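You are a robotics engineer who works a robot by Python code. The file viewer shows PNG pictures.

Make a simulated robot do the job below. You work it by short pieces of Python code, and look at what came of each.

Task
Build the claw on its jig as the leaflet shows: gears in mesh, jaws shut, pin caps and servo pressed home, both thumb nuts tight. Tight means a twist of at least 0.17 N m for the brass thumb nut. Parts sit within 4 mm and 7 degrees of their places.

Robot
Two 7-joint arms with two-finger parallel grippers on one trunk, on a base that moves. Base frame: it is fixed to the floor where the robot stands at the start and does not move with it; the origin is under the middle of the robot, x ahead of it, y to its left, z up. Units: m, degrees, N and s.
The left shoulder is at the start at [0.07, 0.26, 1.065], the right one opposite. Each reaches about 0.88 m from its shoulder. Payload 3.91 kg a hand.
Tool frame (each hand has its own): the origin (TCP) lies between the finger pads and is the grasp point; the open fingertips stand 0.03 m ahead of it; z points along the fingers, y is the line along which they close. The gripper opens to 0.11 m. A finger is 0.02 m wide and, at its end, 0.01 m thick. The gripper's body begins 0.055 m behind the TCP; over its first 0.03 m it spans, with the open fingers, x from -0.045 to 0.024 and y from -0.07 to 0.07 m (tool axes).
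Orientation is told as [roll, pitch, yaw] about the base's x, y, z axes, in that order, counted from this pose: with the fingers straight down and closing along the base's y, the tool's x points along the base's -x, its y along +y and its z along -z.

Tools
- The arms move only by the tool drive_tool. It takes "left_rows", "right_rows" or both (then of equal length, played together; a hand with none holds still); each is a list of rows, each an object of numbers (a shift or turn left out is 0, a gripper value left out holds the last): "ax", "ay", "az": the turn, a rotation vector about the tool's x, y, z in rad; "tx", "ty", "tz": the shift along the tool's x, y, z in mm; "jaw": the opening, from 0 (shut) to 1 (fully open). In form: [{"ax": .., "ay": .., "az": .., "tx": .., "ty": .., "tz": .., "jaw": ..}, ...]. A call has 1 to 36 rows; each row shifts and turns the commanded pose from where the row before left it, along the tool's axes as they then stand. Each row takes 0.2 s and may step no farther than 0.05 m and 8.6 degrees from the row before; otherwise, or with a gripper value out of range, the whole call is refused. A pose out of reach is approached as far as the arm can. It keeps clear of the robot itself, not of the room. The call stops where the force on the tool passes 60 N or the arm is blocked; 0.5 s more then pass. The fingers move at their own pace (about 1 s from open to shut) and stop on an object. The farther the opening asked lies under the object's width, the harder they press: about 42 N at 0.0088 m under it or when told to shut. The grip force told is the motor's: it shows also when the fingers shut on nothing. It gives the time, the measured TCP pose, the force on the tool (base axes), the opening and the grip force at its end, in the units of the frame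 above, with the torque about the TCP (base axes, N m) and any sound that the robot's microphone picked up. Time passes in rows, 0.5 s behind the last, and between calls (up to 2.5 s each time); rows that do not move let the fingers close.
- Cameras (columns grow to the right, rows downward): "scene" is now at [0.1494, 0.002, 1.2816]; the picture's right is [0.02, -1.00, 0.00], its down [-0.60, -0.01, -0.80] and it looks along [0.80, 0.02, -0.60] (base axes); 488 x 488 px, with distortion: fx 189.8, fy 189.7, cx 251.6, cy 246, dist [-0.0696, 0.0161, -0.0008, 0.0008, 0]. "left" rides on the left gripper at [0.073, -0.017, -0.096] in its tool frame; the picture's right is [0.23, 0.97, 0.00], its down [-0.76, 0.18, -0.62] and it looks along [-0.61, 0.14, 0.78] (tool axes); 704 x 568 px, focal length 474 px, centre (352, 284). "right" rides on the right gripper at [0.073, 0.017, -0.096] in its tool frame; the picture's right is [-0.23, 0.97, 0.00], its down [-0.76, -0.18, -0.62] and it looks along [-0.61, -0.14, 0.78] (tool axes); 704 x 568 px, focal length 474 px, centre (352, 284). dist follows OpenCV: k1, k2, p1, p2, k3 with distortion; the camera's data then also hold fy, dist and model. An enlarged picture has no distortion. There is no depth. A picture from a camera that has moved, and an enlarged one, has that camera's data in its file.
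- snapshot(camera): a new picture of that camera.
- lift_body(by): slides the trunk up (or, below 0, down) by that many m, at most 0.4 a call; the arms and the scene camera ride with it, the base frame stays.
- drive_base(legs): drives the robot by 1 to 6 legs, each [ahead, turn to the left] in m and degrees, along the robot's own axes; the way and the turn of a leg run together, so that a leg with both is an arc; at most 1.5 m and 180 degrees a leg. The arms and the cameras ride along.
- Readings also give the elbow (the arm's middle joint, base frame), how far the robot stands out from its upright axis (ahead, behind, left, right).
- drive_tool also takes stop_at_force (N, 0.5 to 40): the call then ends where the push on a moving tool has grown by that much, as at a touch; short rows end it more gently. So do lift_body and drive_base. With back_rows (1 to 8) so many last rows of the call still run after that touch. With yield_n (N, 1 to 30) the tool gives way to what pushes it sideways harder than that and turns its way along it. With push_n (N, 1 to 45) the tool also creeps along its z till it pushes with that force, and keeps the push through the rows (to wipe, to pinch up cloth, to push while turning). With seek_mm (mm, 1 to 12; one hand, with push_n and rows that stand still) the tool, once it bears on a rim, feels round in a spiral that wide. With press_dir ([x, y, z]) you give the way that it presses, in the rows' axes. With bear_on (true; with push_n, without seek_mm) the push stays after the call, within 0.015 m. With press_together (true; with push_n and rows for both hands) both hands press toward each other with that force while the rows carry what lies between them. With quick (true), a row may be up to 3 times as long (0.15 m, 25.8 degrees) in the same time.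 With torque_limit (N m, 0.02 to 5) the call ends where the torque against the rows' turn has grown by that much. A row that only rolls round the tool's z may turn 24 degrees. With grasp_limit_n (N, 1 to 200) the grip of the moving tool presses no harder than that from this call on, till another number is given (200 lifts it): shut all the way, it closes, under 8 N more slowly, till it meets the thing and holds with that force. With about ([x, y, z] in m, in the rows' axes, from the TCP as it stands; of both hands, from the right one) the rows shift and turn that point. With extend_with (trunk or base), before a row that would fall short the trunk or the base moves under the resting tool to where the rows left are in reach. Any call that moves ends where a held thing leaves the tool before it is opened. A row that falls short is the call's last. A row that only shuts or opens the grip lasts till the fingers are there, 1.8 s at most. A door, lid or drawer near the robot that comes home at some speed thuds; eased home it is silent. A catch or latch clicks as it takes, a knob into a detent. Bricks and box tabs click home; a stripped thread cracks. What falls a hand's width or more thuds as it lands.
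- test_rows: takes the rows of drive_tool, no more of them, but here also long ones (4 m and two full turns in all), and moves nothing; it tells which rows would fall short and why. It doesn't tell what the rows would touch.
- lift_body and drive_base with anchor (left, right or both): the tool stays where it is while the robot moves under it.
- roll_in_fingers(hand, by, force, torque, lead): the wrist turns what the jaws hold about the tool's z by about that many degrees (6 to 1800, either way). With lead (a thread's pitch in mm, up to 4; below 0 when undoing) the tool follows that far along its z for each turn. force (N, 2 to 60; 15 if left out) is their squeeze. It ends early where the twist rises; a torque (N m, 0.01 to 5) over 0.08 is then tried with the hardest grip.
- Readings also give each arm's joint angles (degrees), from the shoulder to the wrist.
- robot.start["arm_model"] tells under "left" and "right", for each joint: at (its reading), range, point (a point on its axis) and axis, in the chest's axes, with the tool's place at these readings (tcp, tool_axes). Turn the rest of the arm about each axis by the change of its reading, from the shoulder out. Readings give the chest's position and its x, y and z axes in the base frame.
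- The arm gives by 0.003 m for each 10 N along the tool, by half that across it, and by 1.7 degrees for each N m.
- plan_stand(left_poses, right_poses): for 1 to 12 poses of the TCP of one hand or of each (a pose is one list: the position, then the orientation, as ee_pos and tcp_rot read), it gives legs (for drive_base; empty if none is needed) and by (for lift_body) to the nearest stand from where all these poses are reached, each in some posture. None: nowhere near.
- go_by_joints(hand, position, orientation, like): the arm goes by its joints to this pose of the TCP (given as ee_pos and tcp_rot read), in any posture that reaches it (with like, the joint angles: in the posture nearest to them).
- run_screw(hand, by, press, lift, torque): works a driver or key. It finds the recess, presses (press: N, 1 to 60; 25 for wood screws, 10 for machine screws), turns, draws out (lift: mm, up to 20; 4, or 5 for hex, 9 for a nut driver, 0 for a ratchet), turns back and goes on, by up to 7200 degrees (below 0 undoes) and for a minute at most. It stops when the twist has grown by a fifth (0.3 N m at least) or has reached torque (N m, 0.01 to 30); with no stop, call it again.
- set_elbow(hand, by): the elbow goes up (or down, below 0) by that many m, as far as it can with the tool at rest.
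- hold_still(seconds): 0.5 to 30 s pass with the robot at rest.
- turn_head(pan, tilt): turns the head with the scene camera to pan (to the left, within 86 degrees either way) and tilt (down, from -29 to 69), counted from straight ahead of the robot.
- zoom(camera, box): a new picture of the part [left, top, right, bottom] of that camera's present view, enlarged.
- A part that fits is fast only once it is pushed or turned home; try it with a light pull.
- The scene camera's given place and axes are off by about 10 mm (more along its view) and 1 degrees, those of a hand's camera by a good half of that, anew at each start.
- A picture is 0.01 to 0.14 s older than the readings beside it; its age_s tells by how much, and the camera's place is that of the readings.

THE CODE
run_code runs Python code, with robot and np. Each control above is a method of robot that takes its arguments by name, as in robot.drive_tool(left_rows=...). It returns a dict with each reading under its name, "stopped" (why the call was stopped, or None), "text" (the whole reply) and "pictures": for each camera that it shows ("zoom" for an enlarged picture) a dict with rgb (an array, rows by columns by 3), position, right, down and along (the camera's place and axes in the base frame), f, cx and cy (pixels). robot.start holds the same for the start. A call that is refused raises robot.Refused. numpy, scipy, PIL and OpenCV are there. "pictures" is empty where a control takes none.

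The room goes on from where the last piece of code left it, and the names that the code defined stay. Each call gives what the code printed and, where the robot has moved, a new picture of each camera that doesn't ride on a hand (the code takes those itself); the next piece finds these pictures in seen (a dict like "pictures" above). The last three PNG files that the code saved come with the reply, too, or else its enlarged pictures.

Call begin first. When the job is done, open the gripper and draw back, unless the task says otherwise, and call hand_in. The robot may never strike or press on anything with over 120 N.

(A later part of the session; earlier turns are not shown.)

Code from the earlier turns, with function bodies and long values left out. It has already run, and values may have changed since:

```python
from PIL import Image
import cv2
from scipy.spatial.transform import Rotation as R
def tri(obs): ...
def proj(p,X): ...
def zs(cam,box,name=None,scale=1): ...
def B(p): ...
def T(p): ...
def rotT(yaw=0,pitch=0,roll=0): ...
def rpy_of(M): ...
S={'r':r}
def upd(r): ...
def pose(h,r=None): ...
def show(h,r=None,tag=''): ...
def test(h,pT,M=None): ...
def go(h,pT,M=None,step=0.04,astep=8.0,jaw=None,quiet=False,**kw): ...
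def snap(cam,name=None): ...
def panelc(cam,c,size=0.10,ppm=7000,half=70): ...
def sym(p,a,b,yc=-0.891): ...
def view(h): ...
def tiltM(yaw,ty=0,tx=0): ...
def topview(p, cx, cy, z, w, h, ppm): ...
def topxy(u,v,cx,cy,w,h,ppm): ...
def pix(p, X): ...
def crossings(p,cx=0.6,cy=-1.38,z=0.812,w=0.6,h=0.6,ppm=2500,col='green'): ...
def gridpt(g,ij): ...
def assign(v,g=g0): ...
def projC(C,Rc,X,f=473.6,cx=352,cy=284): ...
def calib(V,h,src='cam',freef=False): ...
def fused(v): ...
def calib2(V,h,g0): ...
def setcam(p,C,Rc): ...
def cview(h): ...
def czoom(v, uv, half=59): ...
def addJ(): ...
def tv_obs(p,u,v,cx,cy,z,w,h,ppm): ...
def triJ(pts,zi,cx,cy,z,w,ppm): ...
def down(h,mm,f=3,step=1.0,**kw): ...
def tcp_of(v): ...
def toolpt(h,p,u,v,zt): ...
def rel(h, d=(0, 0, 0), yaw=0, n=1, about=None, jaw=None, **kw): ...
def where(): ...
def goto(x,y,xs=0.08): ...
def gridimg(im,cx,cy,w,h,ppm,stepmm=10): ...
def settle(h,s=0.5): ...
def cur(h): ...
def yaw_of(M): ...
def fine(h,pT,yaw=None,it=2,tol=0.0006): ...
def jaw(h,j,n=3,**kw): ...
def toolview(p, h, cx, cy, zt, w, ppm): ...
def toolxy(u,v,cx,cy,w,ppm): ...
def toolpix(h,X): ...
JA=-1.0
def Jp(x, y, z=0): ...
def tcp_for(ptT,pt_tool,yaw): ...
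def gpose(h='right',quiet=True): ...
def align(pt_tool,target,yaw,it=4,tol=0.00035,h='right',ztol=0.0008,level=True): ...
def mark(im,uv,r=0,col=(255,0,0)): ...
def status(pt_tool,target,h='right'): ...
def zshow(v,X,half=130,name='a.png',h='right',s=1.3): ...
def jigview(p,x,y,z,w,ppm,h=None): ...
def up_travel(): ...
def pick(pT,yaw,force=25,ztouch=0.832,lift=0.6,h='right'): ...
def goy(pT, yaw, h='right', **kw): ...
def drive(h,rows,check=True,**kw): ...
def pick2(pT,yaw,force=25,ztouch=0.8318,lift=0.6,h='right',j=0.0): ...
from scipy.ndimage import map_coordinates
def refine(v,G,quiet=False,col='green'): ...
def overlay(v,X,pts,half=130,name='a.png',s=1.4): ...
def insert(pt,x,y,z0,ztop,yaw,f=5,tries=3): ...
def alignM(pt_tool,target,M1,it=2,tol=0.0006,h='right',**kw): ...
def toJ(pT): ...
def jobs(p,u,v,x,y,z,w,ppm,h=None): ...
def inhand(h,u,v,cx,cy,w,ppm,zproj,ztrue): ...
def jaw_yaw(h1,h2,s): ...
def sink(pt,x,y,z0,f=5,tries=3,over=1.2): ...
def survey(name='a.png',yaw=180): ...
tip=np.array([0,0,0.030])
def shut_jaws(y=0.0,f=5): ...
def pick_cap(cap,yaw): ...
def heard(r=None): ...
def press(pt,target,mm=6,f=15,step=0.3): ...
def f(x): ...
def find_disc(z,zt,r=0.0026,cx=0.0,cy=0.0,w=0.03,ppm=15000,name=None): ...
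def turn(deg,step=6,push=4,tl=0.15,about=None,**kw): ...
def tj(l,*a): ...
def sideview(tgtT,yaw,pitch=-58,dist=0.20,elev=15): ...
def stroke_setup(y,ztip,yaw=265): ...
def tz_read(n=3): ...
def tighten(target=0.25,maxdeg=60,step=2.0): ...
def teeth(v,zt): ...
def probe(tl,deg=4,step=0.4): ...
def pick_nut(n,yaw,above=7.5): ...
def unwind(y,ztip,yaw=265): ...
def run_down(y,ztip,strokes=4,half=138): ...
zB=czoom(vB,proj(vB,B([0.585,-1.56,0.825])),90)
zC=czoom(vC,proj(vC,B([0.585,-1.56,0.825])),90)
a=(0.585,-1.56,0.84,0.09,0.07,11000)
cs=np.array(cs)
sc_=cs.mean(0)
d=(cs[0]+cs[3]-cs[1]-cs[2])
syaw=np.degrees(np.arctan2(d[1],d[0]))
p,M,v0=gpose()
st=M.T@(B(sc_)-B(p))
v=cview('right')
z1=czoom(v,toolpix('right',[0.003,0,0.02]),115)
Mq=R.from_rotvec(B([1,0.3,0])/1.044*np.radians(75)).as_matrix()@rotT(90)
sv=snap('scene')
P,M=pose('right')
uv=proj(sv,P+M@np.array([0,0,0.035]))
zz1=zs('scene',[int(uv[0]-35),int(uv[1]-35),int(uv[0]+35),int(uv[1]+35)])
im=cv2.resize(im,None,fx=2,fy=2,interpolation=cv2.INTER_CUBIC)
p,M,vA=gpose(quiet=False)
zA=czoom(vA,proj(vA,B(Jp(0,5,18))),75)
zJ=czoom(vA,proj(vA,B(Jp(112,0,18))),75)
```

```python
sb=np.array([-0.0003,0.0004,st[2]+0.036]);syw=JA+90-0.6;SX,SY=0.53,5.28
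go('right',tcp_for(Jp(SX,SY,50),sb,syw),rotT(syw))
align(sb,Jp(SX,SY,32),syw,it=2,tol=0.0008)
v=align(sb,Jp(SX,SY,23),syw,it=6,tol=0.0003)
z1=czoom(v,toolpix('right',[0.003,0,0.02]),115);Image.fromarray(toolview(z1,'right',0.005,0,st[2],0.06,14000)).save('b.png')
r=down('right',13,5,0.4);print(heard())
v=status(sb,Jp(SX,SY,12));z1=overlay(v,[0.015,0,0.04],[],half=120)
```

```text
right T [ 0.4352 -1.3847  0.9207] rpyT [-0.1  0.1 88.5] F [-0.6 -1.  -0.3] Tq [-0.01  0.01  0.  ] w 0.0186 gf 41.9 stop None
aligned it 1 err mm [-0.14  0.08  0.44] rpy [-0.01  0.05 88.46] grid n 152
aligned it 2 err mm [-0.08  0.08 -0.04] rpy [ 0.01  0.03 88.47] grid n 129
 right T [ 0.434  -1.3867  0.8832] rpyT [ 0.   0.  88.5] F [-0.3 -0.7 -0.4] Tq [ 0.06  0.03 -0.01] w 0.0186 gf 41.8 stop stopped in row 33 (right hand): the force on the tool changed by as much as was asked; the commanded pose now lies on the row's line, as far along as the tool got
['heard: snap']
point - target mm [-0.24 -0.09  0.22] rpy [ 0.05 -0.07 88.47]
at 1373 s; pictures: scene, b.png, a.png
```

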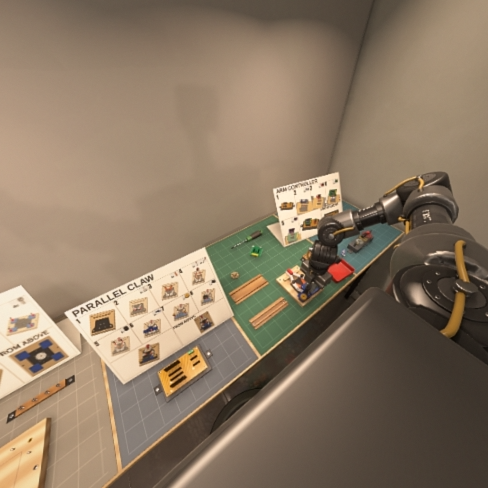

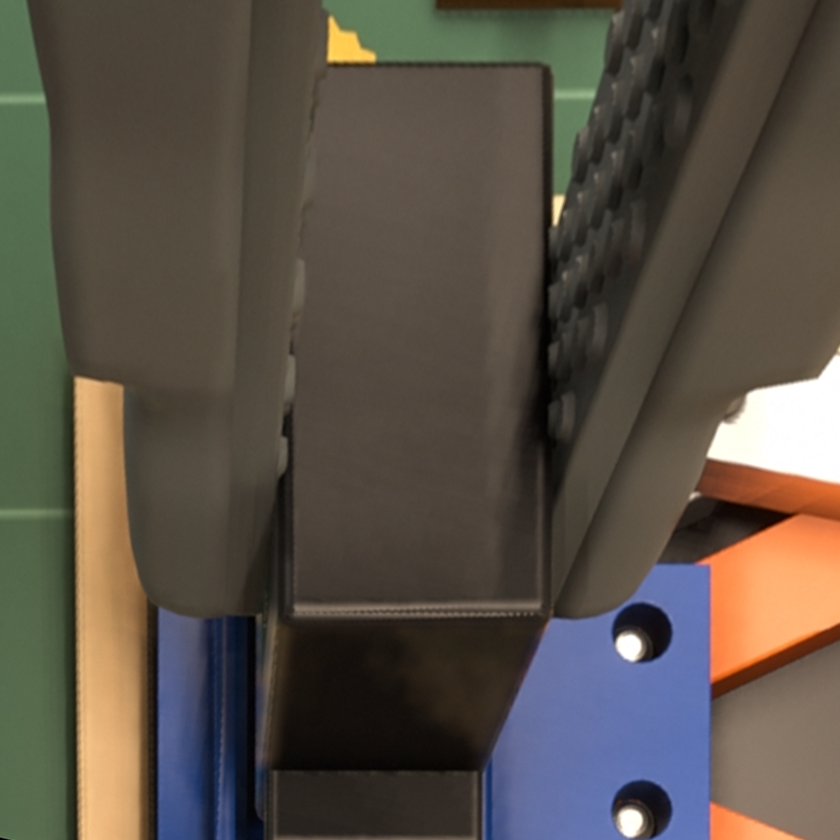

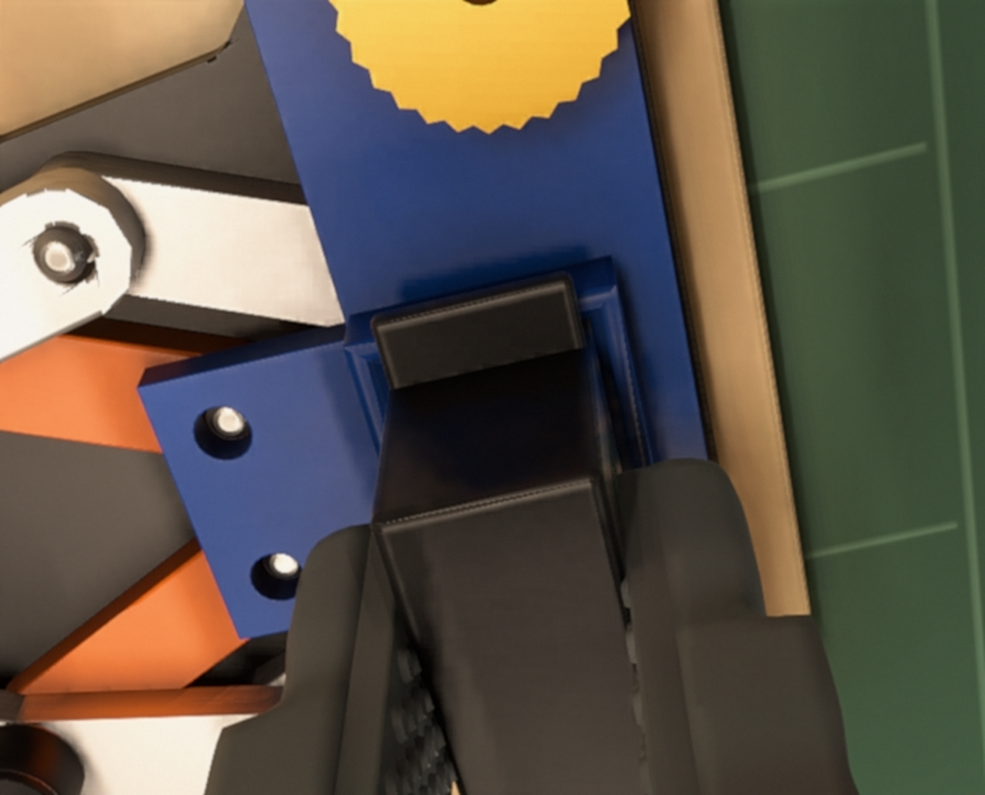

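```python
v=press(sb,Jp(SX,SY,12),mm=5.4,f=15)
for k in range(12):
    if T(S['r']['right_wrist_force'])[2]<-2.0: break
    rel('right',(0,0,0.8),n=2);upd(robot.hold_still(seconds=0.5))
show('right');v=status(sb,Jp(SX,SY,12));print(heard())
rel('right',(0,0,-0.9),n=2)
jaw('right',0.30);print(heard());rel('right',(0,0,45),n=5)
go('right',Jp(85,0,125),rotT(JA+180),jaw=1.0);settle('right')
p,M,vA=gpose(quiet=False);zA=czoom(vA,proj(vA,B(Jp(50,0,15))),190)
Image.fromarray(jigview(zA,55,0,15,150,6,170)).save('a.png')
zJ=czoom(vA,proj(vA,B(Jp(112,0,18))),70);Image.fromarray(jigview(zJ,110,0,20,50,14,50)).save('b.png')
```

```text
right T [ 0.434  -1.3867  0.8832] rpyT [-0.   0.1 88.5] F [ 0.2 -0.4 -1.4] Tq [0.1  0.03 0.05] w 0.0186 gf 41.8 stop stopped in row 19 (right hand): the force on the tool changed by as much as was asked; the commanded pose now lies on the row's line, as far along as the tool got
[]
after press [-0.23 -0.09  0.23]
 right T [ 0.434  -1.3867  0.8832] rpyT [ 0.   0.  88.5] F [-1.2  1.  -2.5] Tq [0.03 0.01 0.03] w 0.0186 gf 42.5 stop None
point - target mm [-0.24 -0.09  0.22] rpy [ 0.04 -0.05 88.48]
[]
 right T [ 0.4325 -1.3868  0.881 ] rpyT [ 0.   0.  88.5] F [ 0.3  0.1 -0.6] Tq [ 0.04 -0.02  0.02] w 0.0325 gf 0.0 stop None
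[]
 right T [ 0.517  -1.3906  0.9461] rpyT [  0.4  -0.3 179.1] F [-0.6  0.8  0.4] Tq [-0.02  0.04  0.03] w 0.1096 gf 0.1 stop None
grid n 206 shift mm [-0.03 -0.26 -0.52] rot [ 0.11 -0.   -0.01] res mm 0.014
at 1385 s; pictures: scene, a.png, b.png
```

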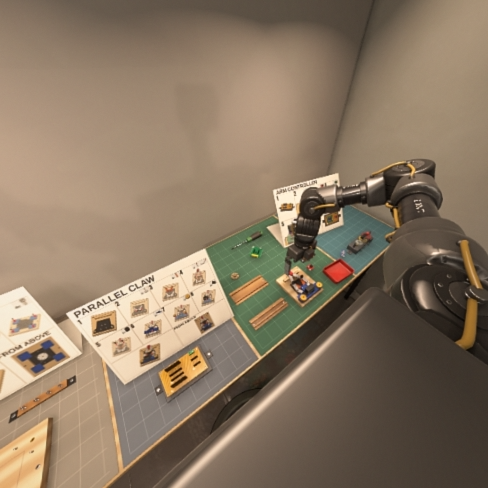

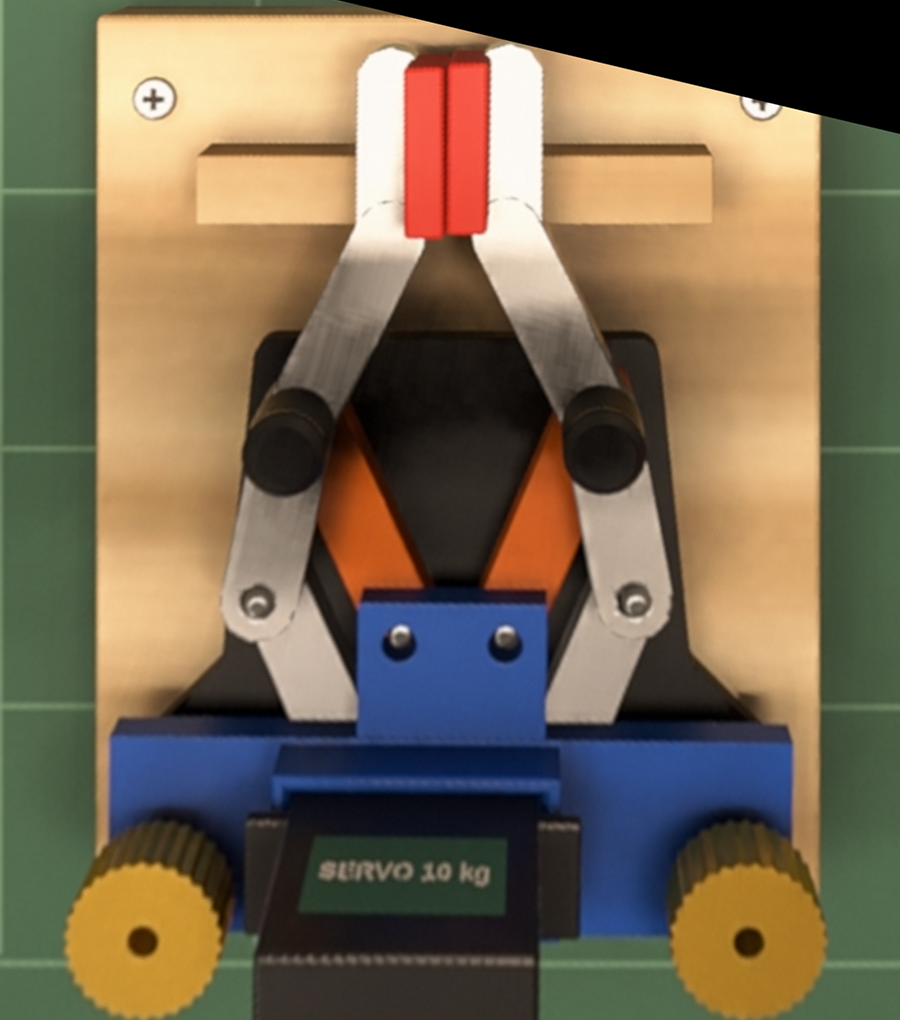

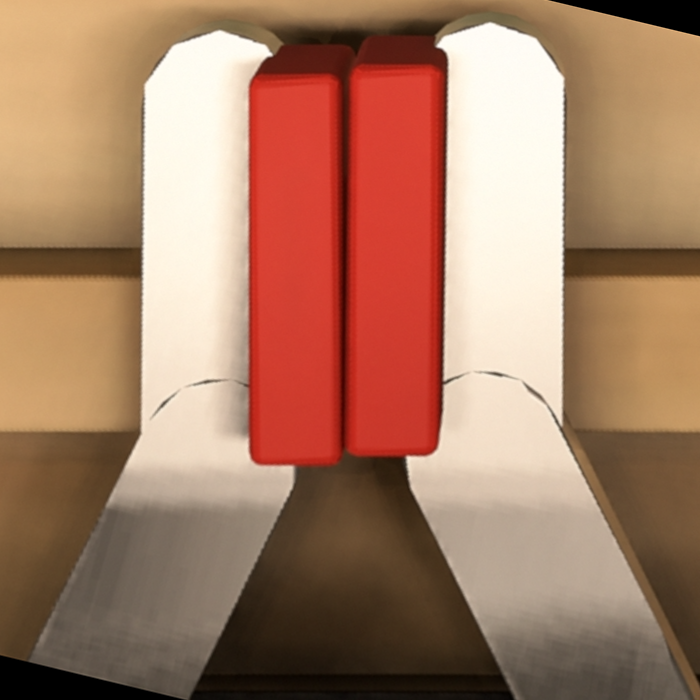

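```python
for y,yw in [(-48,92),(48,95)]:
    go('right',Jp(-8,y,110),rotT(yw),jaw=0.30,quiet=True)
    align(tip,Jp(-8,y,34),yw,it=1,tol=0.001);align(tip,Jp(-8,y,19.5),yw,it=4,tol=0.0003)
    jaw('right',0.0,n=2,grasp_limit_n=40);t0=tz_read(2);y0=yaw_of(pose('right')[1])
    r=upd(robot.drive_tool(right_rows=[dict(az=float(np.radians(0.4)))]*10,torque_limit=0.23))
    print('>>> nut',y,'rest',t0,'turned',round(y0-yaw_of(pose('right')[1]),1),r['right_torque'][2],r['stopped'],heard(r))
    jaw('right',0.30,n=2);rel('right',(0,0,60),n=5)
go('right',Jp(-30,-30,125),rotT(25),jaw=1.0)
p_,Ml=sideview(Jp(-8,-5,16),12,dist=0.23,elev=12,pitch=-58);print(p_,p_+T(Ml@tip),test('right',p_,Ml))
go('right',p_+[0,0,0.05],Ml);go('right',p_,Ml);settle('right')
v=cview('right');z1=czoom(v,proj(v,B(Jp(-8,0,22))),120)
Image.fromarray(z1['rgb']).rotate(180).resize((1232,994),Image.LANCZOS).save('a.png')
```

```text
aligned it 1 err mm [-0.05 -0.72  0.55] rpy [-0.13  0.01 92.03] grid n 96
aligned it 4 err mm [-0.62  0.28  0.09] rpy [-0.23  0.02 92.02] grid n 74
 right T [ 0.4246 -1.4398  0.8708] rpyT [-0.2  0.  92. ] F [-0.9  0.8 -0.5] Tq [-0.05  0.06 -0.01] w 0.0232 gf 41.7 stop None
>>> nut -48 rest 0.0 turned 0.8 -0.02 stopped in row 3 (right hand): the torque grew by the amount asked; the commanded pose is now the measured one []
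 right T [ 0.4248 -1.4398  0.8706] rpyT [-0.2 -0.  91.4] F [-0.3 -0.  -0.1] Tq [ 0.01 -0.02 -0.02] w 0.0331 gf 0.1 stop None
aligned it 1 err mm [-1.16  0.52  0.81] rpy [ 0.14 -0.19 95.14] grid n 130
aligned it 4 err mm [0.41 0.   0.3 ] rpy [ 0.08 -0.18 95.12] grid n 111
 right T [ 0.4269 -1.343   0.871 ] rpyT [-0.1 -0.1 95. ] F [2.5 0.  0.8] Tq [ 0.   -0.06 -0.01] w 0.0234 gf 42.2 stop None
>>> nut 48 rest -0.03 turned 3.5 0.05 None []
 right T [ 0.4257 -1.3438  0.8714] rpyT [ 0.2  0.  91.2] F [ 0.2 -0.1  0.4] Tq [-0.03 -0.   -0.03] w 0.0333 gf 0.1 stop None
 right T [ 0.403  -1.4196  0.9467] rpyT [-0.3 -0.3 24.9] F [0.3 0.1 0. ] Tq [-0.05 -0.01  0.01] w 0.1096 gf 0.2 stop None
[ 0.3336 -1.4328  0.8984] [ 0.3585 -1.4275  0.8825] every row is in reach
 right T [ 0.3352 -1.433   0.95  ] rpyT [  0.3 -57.7  11.7] F [-0.1  0.6 -0.1] Tq [-0.01 -0.01  0.  ] w 0.1096 gf 0.0 stop None
 right T [ 0.333  -1.4332  0.8956] rpyT [  0.3 -58.1  11.8] F [-0.3 -0.8 -0.1] Tq [-0.01  0.04  0.02] w 0.1096 gf 0.0 stop None
at 1418 s; pictures: scene, a.png
```

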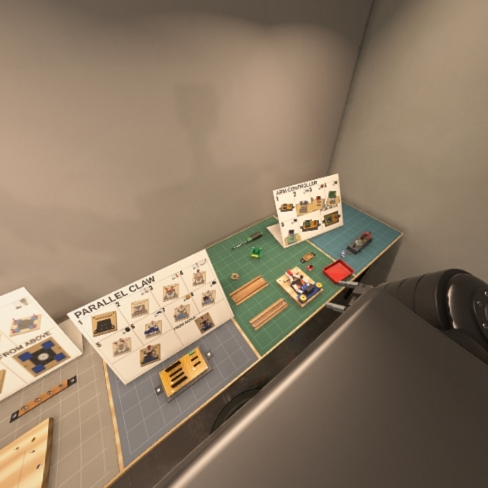

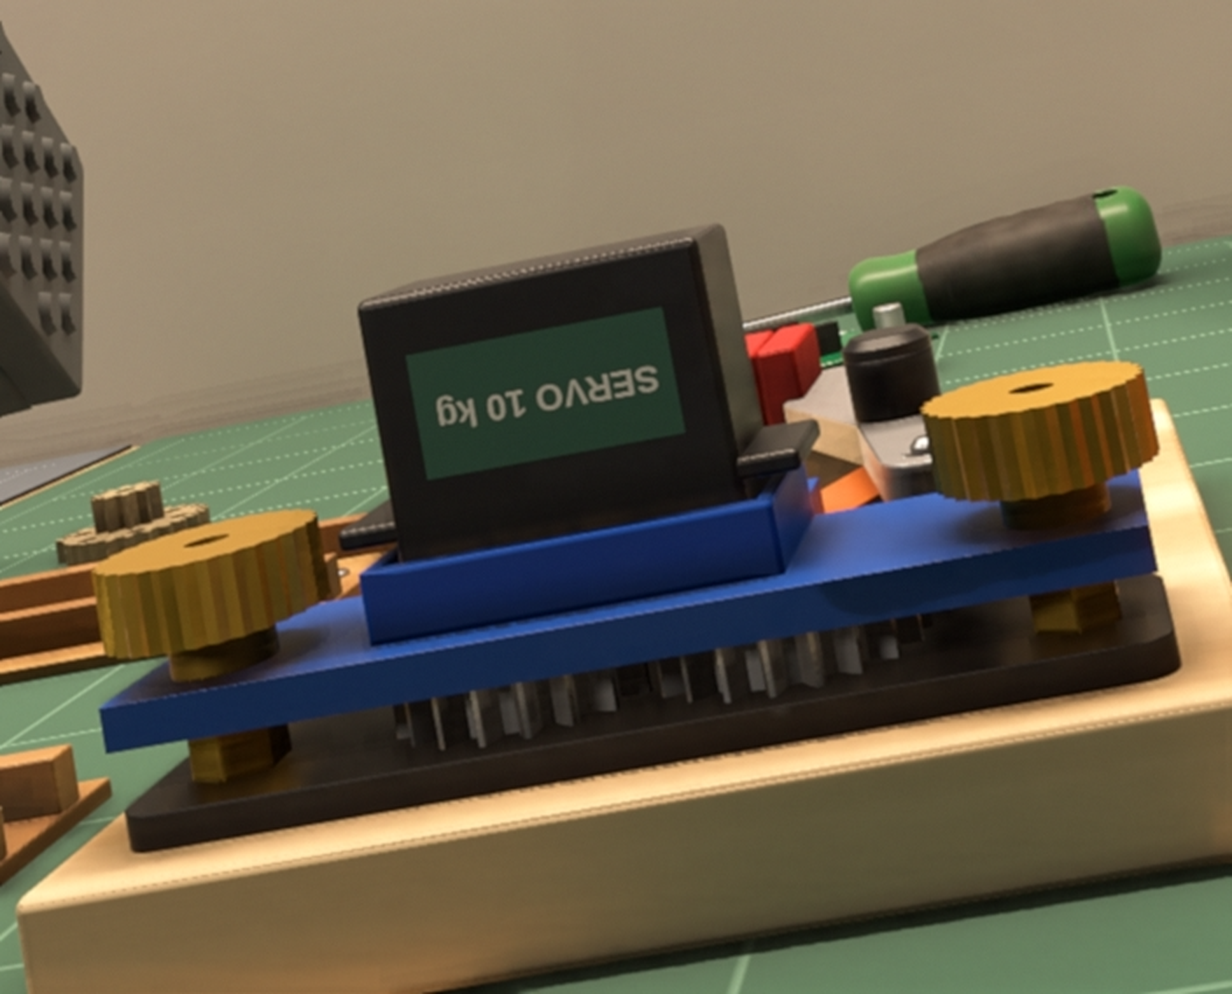

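```python
go('right',p_+[0,0,0.06],Ml);go('right',Jp(-30,0,130),rotT(40),jaw=0.30)
go('right',Jp(-8,48,110),rotT(118),jaw=0.30)
def regrip(y,yw,zt=18.5):
    jaw('right',0.29,n=1);align(tip,Jp(-8,y,zt),yw,it=5,tol=0.0003);jaw('right',0.0,n=2,grasp_limit_n=40)
def nut_angle(v,y):
    z=czoom(v,toolpix('right',[0,0,0.024]),60);im=jigview(z,-8,y,25.5,32,20).astype(np.float32);g=im[...,0]-im[...,2]
    cam=toJ(T(v['position']));a0=np.arctan2(-(-8-cam[0]),-(y-cam[1]))   # picture angle of the far side
    th=a0+np.radians(np.arange(-36,36,0.25));rr=np.linspace(11.8,12.3,5)*20
    pr=np.mean([map_coordinates(g,[320+r_*np.sin(th),320+r_*np.cos(th)],order=1) for r_ in rr],0);pr-=pr.mean()
    c=(pr*np.exp(1j*30*th)).sum();return round(float(np.degrees(np.angle(c))/30%12),2),round(float(abs(c)/len(th)),1)
align(tip,Jp(-8,48,34),118,it=1,tol=0.001);regrip(48,118)
def slow(y,tl,n=10,step=0.4):
    p,M,v=gpose();a0=nut_angle(v,y);y0=yaw_of(M);t0=tz_read(3)
    r=upd(robot.drive_tool(right_rows=[dict(az=float(np.radians(step)))]*n,torque_limit=tl))
    p,M,v=gpose();print('>>> limit',tl,'rest',round(t0,3),'hand',round(y0-yaw_of(M),2),'nut',a0,nut_angle(v,y),'end',r['right_torque'][2],'F',np.round(T(r['right_wrist_force']),1),(r['stopped'] or 'no stop')[:18],heard(r));return r
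for tl in [0.12,0.16,0.20,0.24,0.28]:
    r=slow(48,tl)
    jaw('right',0.27,n=1);jaw('right',0.0,n=2,grasp_limit_n=40)
```

```text
right T [ 0.3337 -1.4328  0.96  ] rpyT [  0.2 -57.8  11.7] F [-0.5 -0.1  1.2] Tq [-0.01 -0.    0.  ] w 0.1096 gf 0.0 stop None
 right T [ 0.4025 -1.3897  0.9528] rpyT [-0.6 -0.2 40.3] F [ 0.3 -0.6  0. ] Tq [-0.01  0.01  0.  ] w 0.0329 gf 0.1 stop None
 right T [ 0.4251 -1.3433  0.9296] rpyT [  0.    0.1 117.9] F [0.3 0.8 0.2] Tq [-0.01  0.01  0.  ] w 0.0329 gf 0.1 stop None
aligned it 1 err mm [-0.79  0.45 -0.79] rpy [ -0.08  -0.04 117.68] grid n 172
 right T [ 0.4262 -1.3434  0.8864] rpyT [  0.    0.1 117.7] F [ 0.2 -0.6 -0.4] Tq [ 0.01  0.03 -0.01] w 0.0329 gf 0.1 stop None
aligned it 3 err mm [ 0.23  0.18 -0.44] rpy [ -0.09  -0.05 118.18] grid n 142
 right T [ 0.427  -1.345   0.8719] rpyT [ -0.2   0.  118.3] F [1.4 0.3 0.7] Tq [0.03 0.   0.01] w 0.0234 gf 41.8 stop None
>>> limit 0.12 rest -0.003 hand 0.43 nut (6.96, 32.9) (6.98, 30.9) end -0.06 F [0.2 0.1 1. ] stopped in row 3 ( []
 right T [ 0.4251 -1.3441  0.8699] rpyT [ -0.2   0.  117.8] F [-0.1 -0.1  0.4] Tq [ 0.03 -0.01  0.02] w 0.0292 gf 0.0 stop None
 right T [ 0.425  -1.3444  0.8699] rpyT [ -0.1   0.  117.8] F [-0.7 -1.4  0.5] Tq [0.04 0.   0.  ] w 0.0232 gf 42.3 stop None
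>>> limit 0.16 rest -0.027 hand 0.67 nut (6.89, 31.0) (7.18, 31.3) end -0.09 F [ 0.  -0.6  1. ] stopped in row 4 ( []
 right T [ 0.4252 -1.3443  0.8697] rpyT [ -0.1   0.1 117.2] F [-0.8  0.3  0.1] Tq [ 0.01 -0.01  0.04] w 0.0291 gf 0.0 stop None
 right T [ 0.4251 -1.3444  0.8697] rpyT [ -0.1   0.  117.6] F [-0.6  0.1  0.3] Tq [-0.01  0.01  0.05] w 0.023 gf 42.3 stop None
>>> limit 0.2 rest 0.05 hand 3.44 nut (6.97, 31.0) (9.66, 30.6) end 0.16 F [-0.9 -0.2  0. ] no stop []
 right T [ 0.4263 -1.3439  0.8704] rpyT [ -0.1   0.  113.4] F [-0.9  0.1 -0.9] Tq [-0.    0.06  0.02] w 0.0301 gf 0.2 stop None
 right T [ 0.4266 -1.3448  0.8717] rpyT [ -0.1   0.  113.4] F [-0.6 -0.1 -0.6] Tq [-0.03  0.01  0.01] w 0.0233 gf 41.9 stop None
>>> limit 0.24 rest 0.0 hand 1.86 nut (9.91, 33.7) (11.35, 30.7) end -0.02 F [ 0.4 -1.   1. ] stopped in row 6 ( []
 right T [ 0.4266 -1.3448  0.8715] rpyT [ -0.2   0.2 111.6] F [0.4 0.2 0. ] Tq [ 0.01 -0.01 -0.01] w 0.0299 gf 0.0 stop None
 right T [ 0.4265 -1.3448  0.8715] rpyT [ -0.2   0.2 111.6] F [-1.2  0.1 -0.3] Tq [-0.01 -0.    0.03] w 0.0232 gf 41.3 stop None
>>> limit 0.28 rest 0.023 hand 3.73 nut (11.4, 32.8) (2.76, 31.9) end 0.13 F [-0.7  2.1 -0.1] no stop []
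 right T [ 0.4267 -1.3449  0.8721] rpyT [ -0.1   0.2 107.8] F [-0.3 -0.5  0.2] Tq [-0.03  0.01 -0.02] w 0.0301 gf 0.0 stop None
 right T [ 0.4266 -1.345   0.8721] rpyT [ -0.    0.3 107.8] F [-0.5 -0.9  1. ] Tq [ 0.01  0.   -0.05] w 0.0231 gf 42.7 stop None
at 1455 s; pictures: scene, 2025_zoom.png, 2029_zoom.png, 2035_zoom.png
```

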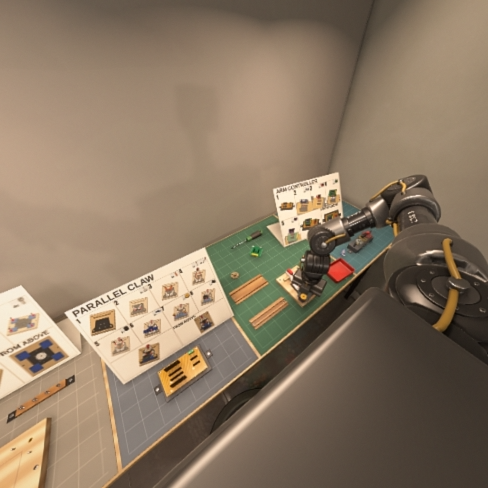

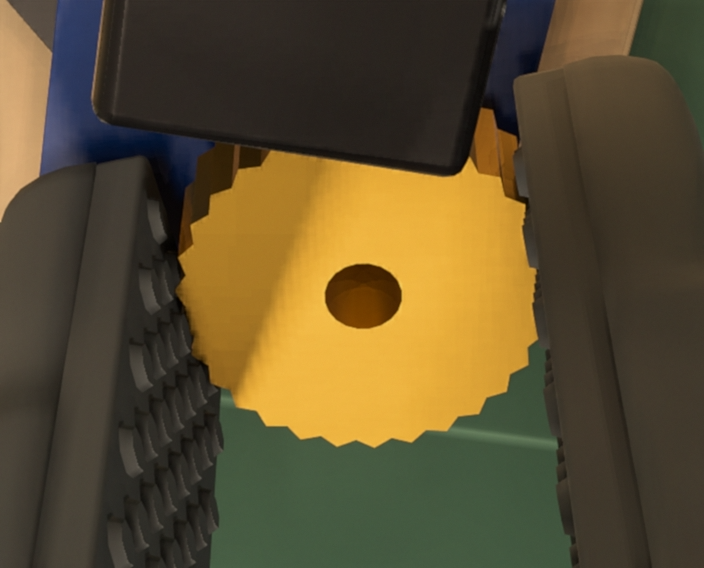

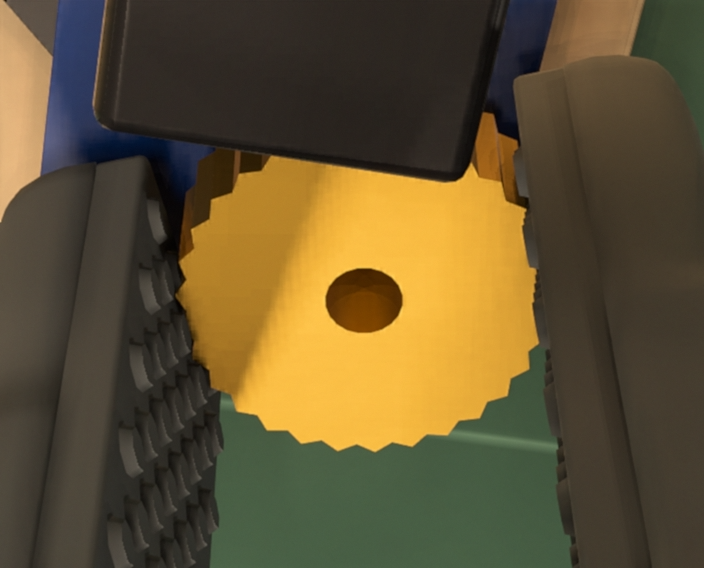

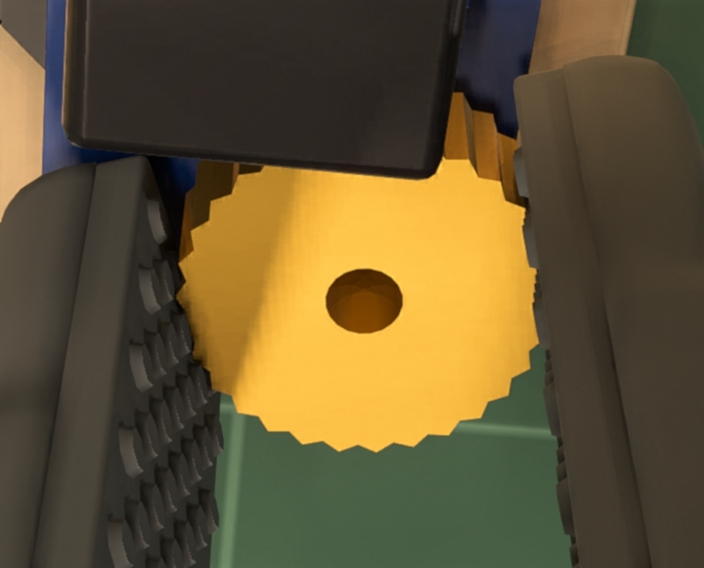

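```python
tot=0;hit=False
for s in range(3):
    regrip(48,118);t0=tz_read(2)
    r=upd(robot.drive_tool(right_rows=[dict(az=float(np.radians(0.8)))]*36,torque_limit=0.32))
    tot+=118-yaw_of(pose('right')[1]);print('>>> rest',round(t0,3),'total',round(tot,1),'Tz',r['right_torque'][2],r['stopped'],heard(r))
    if r['stopped'] or heard(r): break
    regrip(48,105);n=0
    for k in range(3):
        r=slow(48,0.26,n=8);n+=bool(r['stopped']);jaw('right',0.27,n=1);jaw('right',0.0,n=2,grasp_limit_n=40)
        if not r['stopped']: break
    if n==3: break
Image.fromarray(cview('right')['rgb']).save('a.png')
```

```text
right T [ 0.4268 -1.3451  0.8719] rpyT [ -0.    0.2 107.8] F [ 0.6 -0.8  1. ] Tq [ 0.   -0.01 -0.04] w 0.0322 gf 0.1 stop None
aligned it 5 err mm [-0.22 -0.8   0.25] rpy [  0.02   0.08 117.91] grid n 142
 right T [ 0.4263 -1.3419  0.8701] rpyT [  0.1   0.1 117.9] F [-0.8 -0.6  1.3] Tq [-0.    0.03  0.02] w 0.0234 gf 41.8 stop None
>>> rest 0.015 total 18.1 Tz -0.04 stopped in row 24 (right hand): the torque grew by the amount asked; the commanded pose is now the measured one []
at 1470 s; pictures: scene, a.png
```

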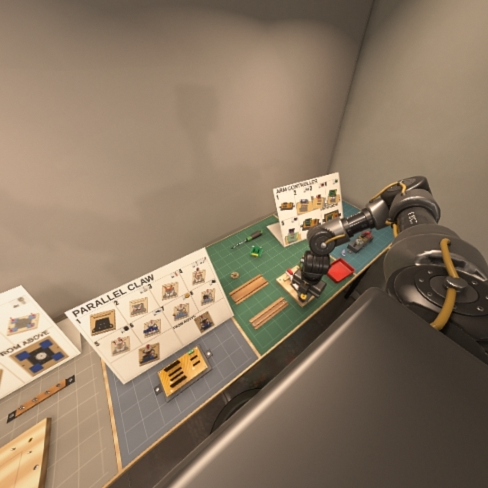

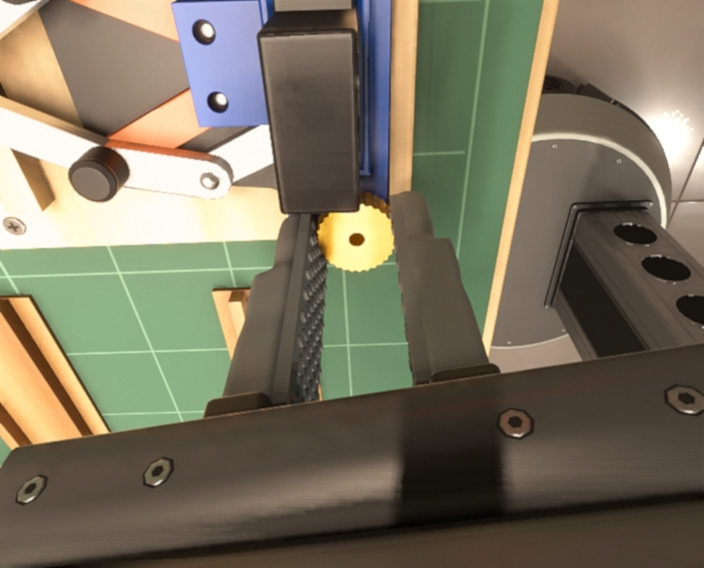

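```python
def static(y,n=14,step=0.2):
    out=[]
    for k in range(n):
        r=upd(robot.drive_tool(right_rows=[dict(az=float(np.radians(step)))]));a=r['right_torque'][2];hd=heard(r)
        out.append((a,round(tz_read(3),3)))
        if hd: print(hd);break
    print('>>>',y,out);return out
regrip(48,105);o=static(48)
```

```text
right T [ 0.4266 -1.3421  0.8699] rpyT [ 0.1  0.1 99.9] F [-0.   0.1  0.3] Tq [-0.03 -0.03 -0.03] w 0.0322 gf 0.0 stop None
aligned it 5 err mm [ 0.27  0.11 -0.28] rpy [  0.14   0.06 104.93] grid n 122
 right T [ 0.4252 -1.3436  0.8703] rpyT [ -0.3  -0.3 104.9] F [0.8 0.4 0.5] Tq [ 0.04 -0.03 -0.02] w 0.0234 gf 42.1 stop None
>>> 48 [(0.02, -0.017), (0.03, -0.01), (0.1, 0.073), (0.03, 0.037), (-0.02, -0.003), (0.01, 0.047), (0.02, -0.04), (-0.03, -0.027), (0.14, 0.14), (0.08, 0.043), (0.02, 0.013), (0.03, 0.003), (0.12, 0.11), (0.12, 0.05)]
at 1493 s; pictures: scene
```

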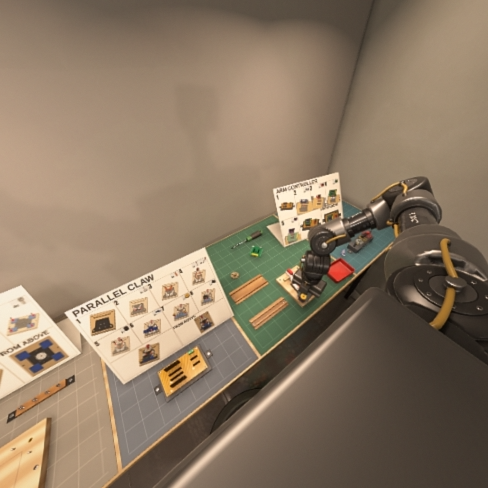

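```python
import io,contextlib
def quietly(f,*a,**k):
    b=io.StringIO()
    with contextlib.redirect_stdout(b): r=f(*a,**k)
    for l in b.getvalue().split('\n'):
        if '>>>' in l or 'STOP' in l or 'SHORT' in l: print(l)
    return r
def verify(y,rounds=3):
    for s in range(rounds):
        regrip(y,105);n=0
        for k in range(3):
            r=slow(y,0.26,n=8);n+=bool(r['stopped']);jaw('right',0.27,n=1);jaw('right',0.0,n=2,grasp_limit_n=40)
            if not r['stopped'] or heard(r): break
        if n==3 or heard(r) or s==rounds-1: return n
        regrip(y,115)
        r=upd(robot.drive_tool(right_rows=[dict(az=float(np.radians(0.7)))]*30,torque_limit=0.38))
        print('>>> added',round(115-yaw_of(pose('right')[1]),1),r['right_torque'][2],r['stopped'],heard(r))
print('left',quietly(verify,48))
quietly(jaw,'right',0.30,n=2);rel('right',(0,0,60),n=5)
go('right',Jp(-8,-48,110),rotT(105),quiet=True);align(tip,Jp(-8,-48,34),105,it=1,tol=0.001)
print('right',quietly(verify,-48))
jaw('right',0.30,n=2);rel('right',(0,0,60),n=5)
Image.fromarray(cview('right')['rgb']).save('a.png')
```

```text
>>> limit 0.26 rest 0.003 hand 2.62 nut (10.45, 28.1) (11.49, 26.6) end 0.2 F [-1.3  0.3 -0.2] no stop []
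>>> added 20.8 0.14 None []
>>> limit 0.26 rest 0.023 hand 1.67 nut (7.92, 30.3) (9.23, 30.1) end -0.04 F [ 0.3  1.  -0.1] stopped in row 6 ( []
>>> limit 0.26 rest 0.02 hand 1.66 nut (9.26, 30.3) (10.5, 32.3) end -0.03 F [ 0.5  0.5 -0.2] stopped in row 7 ( []
>>> limit 0.26 rest 0.017 hand 2.42 nut (10.47, 30.0) (0.2, 31.4) end 0.27 F [-0.3 -0.3  0.7] no stop []
>>> added 5.7 -0.08 stopped in row 10 (right hand): the torque grew by the amount asked; the commanded pose is now the measured one []
>>> limit 0.26 rest -0.007 hand 0.52 nut (5.26, 30.0) (5.74, 30.0) end -0.02 F [ 0.1 -0.6  0.5] stopped in row 4 ( []
>>> limit 0.26 rest 0.023 hand 0.56 nut (5.74, 28.7) (6.27, 32.5) end -0.02 F [0.2 0.8 0.4] stopped in row 4 ( []
>>> limit 0.26 rest -0.023 hand 0.66 nut (6.27, 31.7) (6.94, 30.5) end -0.05 F [ 1.1 -0.1  1.5] stopped in row 4 ( []
left 3
aligned it 1 err mm [0.08 0.12 0.73] rpy [  0.03   0.29 104.74] grid n 74
>>> limit 0.26 rest -0.02 hand 2.84 nut (11.85, 35.0) (1.66, 36.1) end 0.16 F [ 2.7 -1.2  0.8] no stop []
>>> added 20.2 0.31 None []
>>> limit 0.26 rest -0.017 hand 2.46 nut (9.65, 38.2) (10.2, 35.7) end 0.2 F [3.  1.9 0.8] no stop []
>>> added 20.6 0.22 None []
>>> limit 0.26 rest 0.013 hand 2.37 nut (5.5, 41.1) (7.19, 42.5) end 0.23 F [2.  2.6 0. ] no stop []
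right 0
 right T [ 0.4235 -1.4403  0.8695] rpyT [  0.   0. 102.] F [ 0.2 -0.4 -0.1] Tq [0.01 0.04 0.  ] w 0.033 gf 0.0 stop None
at 1635 s; pictures: scene, a.png
```

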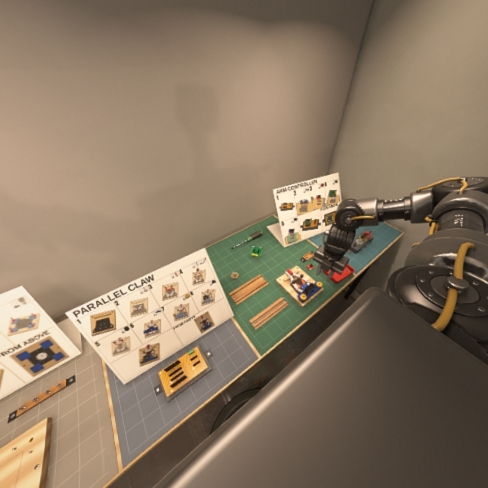

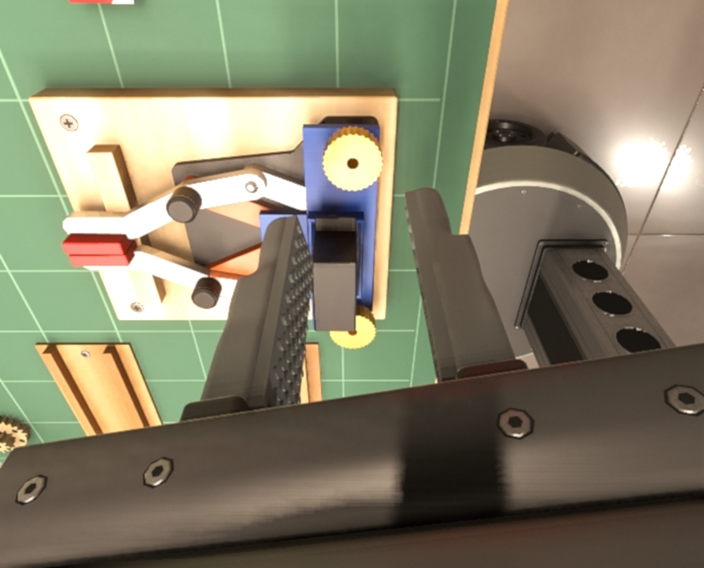

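```python
align(tip,Jp(-8,-48,34),100,it=1,tol=0.001)
quietly(regrip,-48,100)
for k in range(2):
    r=quietly(slow,-48,0.24,n=15);quietly(jaw,'right',0.27,n=1)
    if k==0: quietly(jaw,'right',0.0,n=2,grasp_limit_n=40)
jaw('right',0.32,n=2);rel('right',(0,0,70),n=5)
go('right',Jp(75,0,150),rotT(JA+180),jaw=1.0);settle('right')
p,M,vA=gpose(quiet=False);zA=czoom(vA,proj(vA,B(Jp(55,0,15))),175)
Image.fromarray(jigview(zA,52,0,15,150,6,180)).save('a.png')
zJ=czoom(vA,proj(vA,B(Jp(112,0,18))),60);Image.fromarray(jigview(zJ,110,0,20,50,12,50)).save('b.png')
goy([0.50,-1.30,1.10],60);go('right',[0.48,-1.28,1.20],rotT(30));upd(robot.turn_head(pan=-10,tilt=48));show('left')
```

```text
aligned it 1 err mm [-0.57  0.2  -0.15] rpy [ 0.25 -0.06 99.74] grid n 82
>>> limit 0.24 rest 0.023 hand 5.32 nut (7.31, 36.2) (8.47, 39.1) end 0.09 F [1.4 2.1 1.5] no stop []
>>> limit 0.24 rest 0.0 hand 5.28 nut (8.46, 35.5) (10.48, 36.8) end 0.21 F [ 1.3 -0.6  0.3] no stop []
 right T [ 0.4235 -1.4401  0.8696] rpyT [-0.1  0.2 88. ] F [-1.6 -0.2 -0.2] Tq [ 0.   -0.03  0.02] w 0.0351 gf 0.0 stop None
 right T [ 0.5086 -1.3906  0.9704] rpyT [ -0.2  -0.1 178.8] F [ 0.2 -0.8 -0.5] Tq [0.03 0.   0.02] w 0.1095 gf 0.0 stop None
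grid n 237 shift mm [ 0.39 -0.52  0.85] rot [ 0.02  0.02 -0.02] res mm 0.017
 right T [ 0.4994 -1.2988  1.101 ] rpyT [ 0.1  0.2 60.1] F [-0.2  0.1  0. ] Tq [ 0.   -0.01 -0.03] w 0.1095 gf 0.0 stop None
 right T [ 0.4817 -1.2813  1.1988] rpyT [ 0.3 -0.1 30.2] F [-0.3 -0.6 -0.7] Tq [-0.04 -0.01  0.  ] w 0.1095 gf 0.0 stop None
 left T [ 0.5775 -0.569   1.2827] rpyT [ -0.1   0.2 -91.1] F [-0.4 -0.2  0.5] Tq [ 0.04  0.   -0.01] w 0.1099 gf 0.1 stop None
at 1668 s; pictures: scene, a.png, b.png
```

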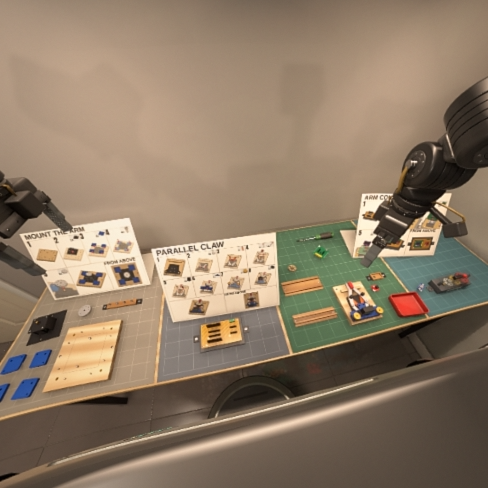

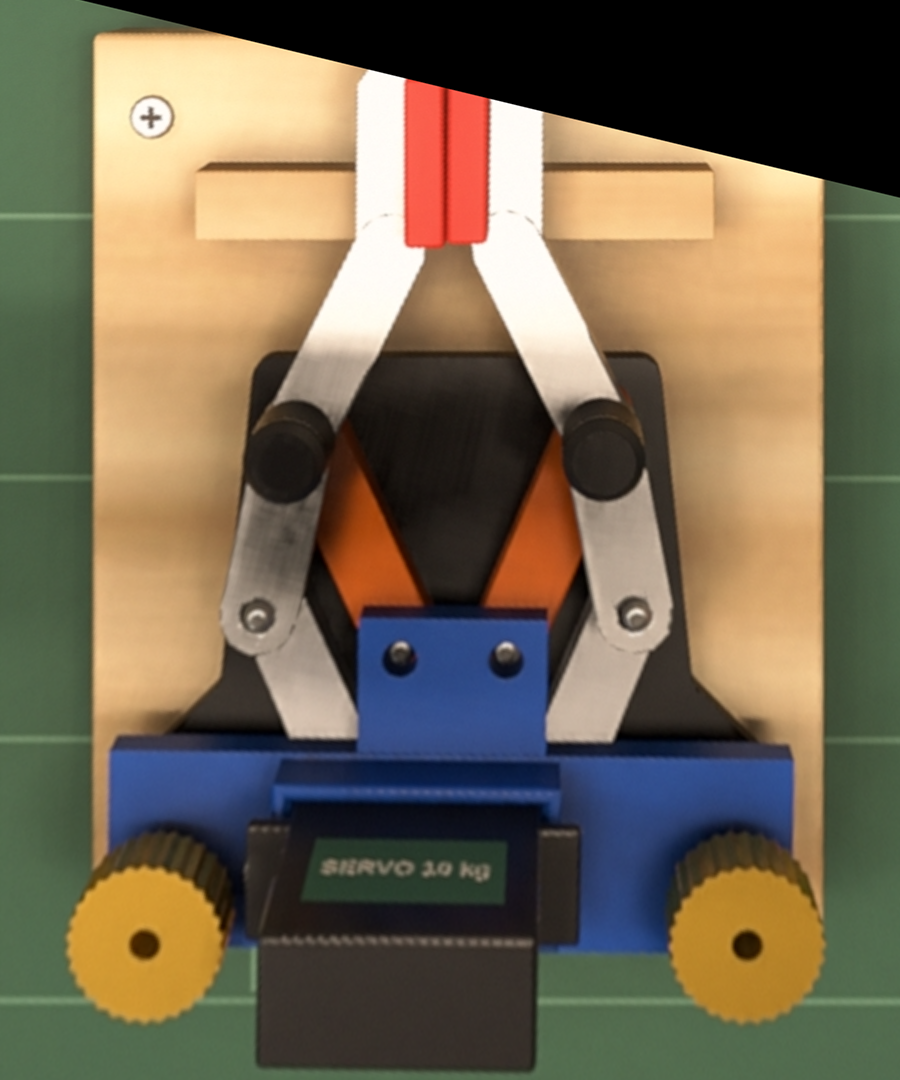

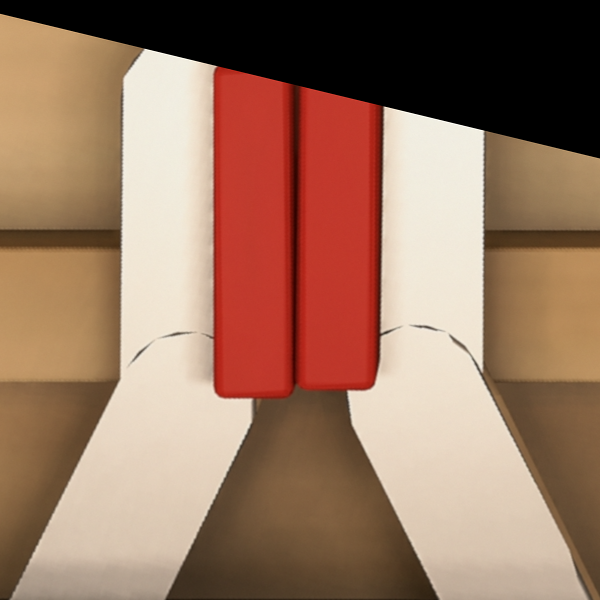

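```python
upd(robot.turn_head(pan=-35,tilt=45))
go('right',Jp(-8,-48,160),rotT(100),jaw=0.30,quiet=True);go('right',Jp(-8,-48,95),rotT(100),quiet=True)
align(tip,Jp(-8,-48,34),104,it=1,tol=0.001)
quietly(regrip,-48,104,17.0)
for k in range(3):
    r=quietly(slow,-48,0.26,n=6,step=1.0);quietly(jaw,'right',0.27,n=1)
    if k<2: quietly(jaw,'right',0.0,n=2,grasp_limit_n=45)
Image.fromarray(cview('right')['rgb']).save('a.png')
```

```text
aligned it 1 err mm [ 0.05 -1.32 -0.81] rpy [ -0.02   0.07 103.95] grid n 74
>>> limit 0.26 rest -0.03 hand 0.59 nut (11.05, 37.1) (11.09, 34.6) end -0.11 F [-0.6 -0.4 -0.2] stopped in row 3 ( []
>>> limit 0.26 rest 0.007 hand 0.61 nut (10.96, 34.5) (11.22, 36.7) end -0.08 F [-0.2 -0.6  0.6] stopped in row 3 ( []
>>> limit 0.26 rest 0.037 hand 0.61 nut (11.02, 34.6) (11.37, 37.7) end -0.13 F [-0.1 -0.2  0. ] stopped in row 3 ( []
at 1690 s; pictures: scene, a.png
```

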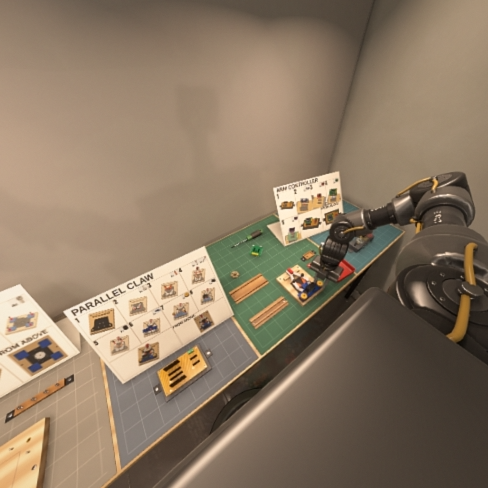

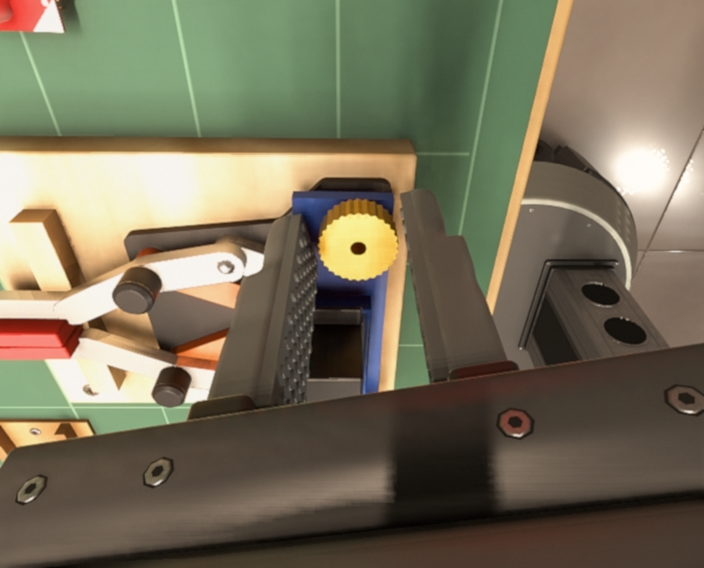

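```python
jaw('right',0.32,n=2);rel('right',(0,0,80),n=5)
go('right',Jp(110,0,150),rotT(JA+180),jaw=1.0);settle('right')
p,M,vA=gpose(quiet=False);zA=czoom(vA,proj(vA,B(Jp(60,0,15))),175)
Image.fromarray(jigview(zA,50,0,15,150,5,190)).save('a.png')
goy([0.50,-1.30,1.10],60);go('right',[0.46,-1.25,1.22],rotT(30));upd(robot.turn_head(pan=-10,tilt=48))
zs('scene',[260,200,488,350],'b.png',2)
```

```text
right T [ 0.4263 -1.4407  0.8672] rpyT [  0.    0.  102.8] F [-0.4  0.1  0.4] Tq [-0.    0.01  0.01] w 0.0349 gf 0.0 stop None
 right T [ 0.5436 -1.3927  0.971 ] rpyT [ -0.3  -0.1 179.1] F [-0.1 -0.1  0.3] Tq [-0.03 -0.01 -0.02] w 0.1098 gf 0.1 stop None
grid n 280 shift mm [ 0.22 -0.12 -0.05] rot [ 0.13 -0.    0.08] res mm 0.033
 right T [ 0.4991 -1.3019  1.0996] rpyT [ 0.3 -0.1 60.2] F [-0.6  0.6 -0.1] Tq [ 0.01 -0.02 -0.02] w 0.1098 gf 0.0 stop None
 right T [ 0.4614 -1.2485  1.2195] rpyT [ 0.   0.  29.9] F [ 0.4  0.1 -0.3] Tq [-0.    0.01 -0.03] w 0.1098 gf 0.0 stop None
at 1702 s; pictures: scene, a.png, b.png
```

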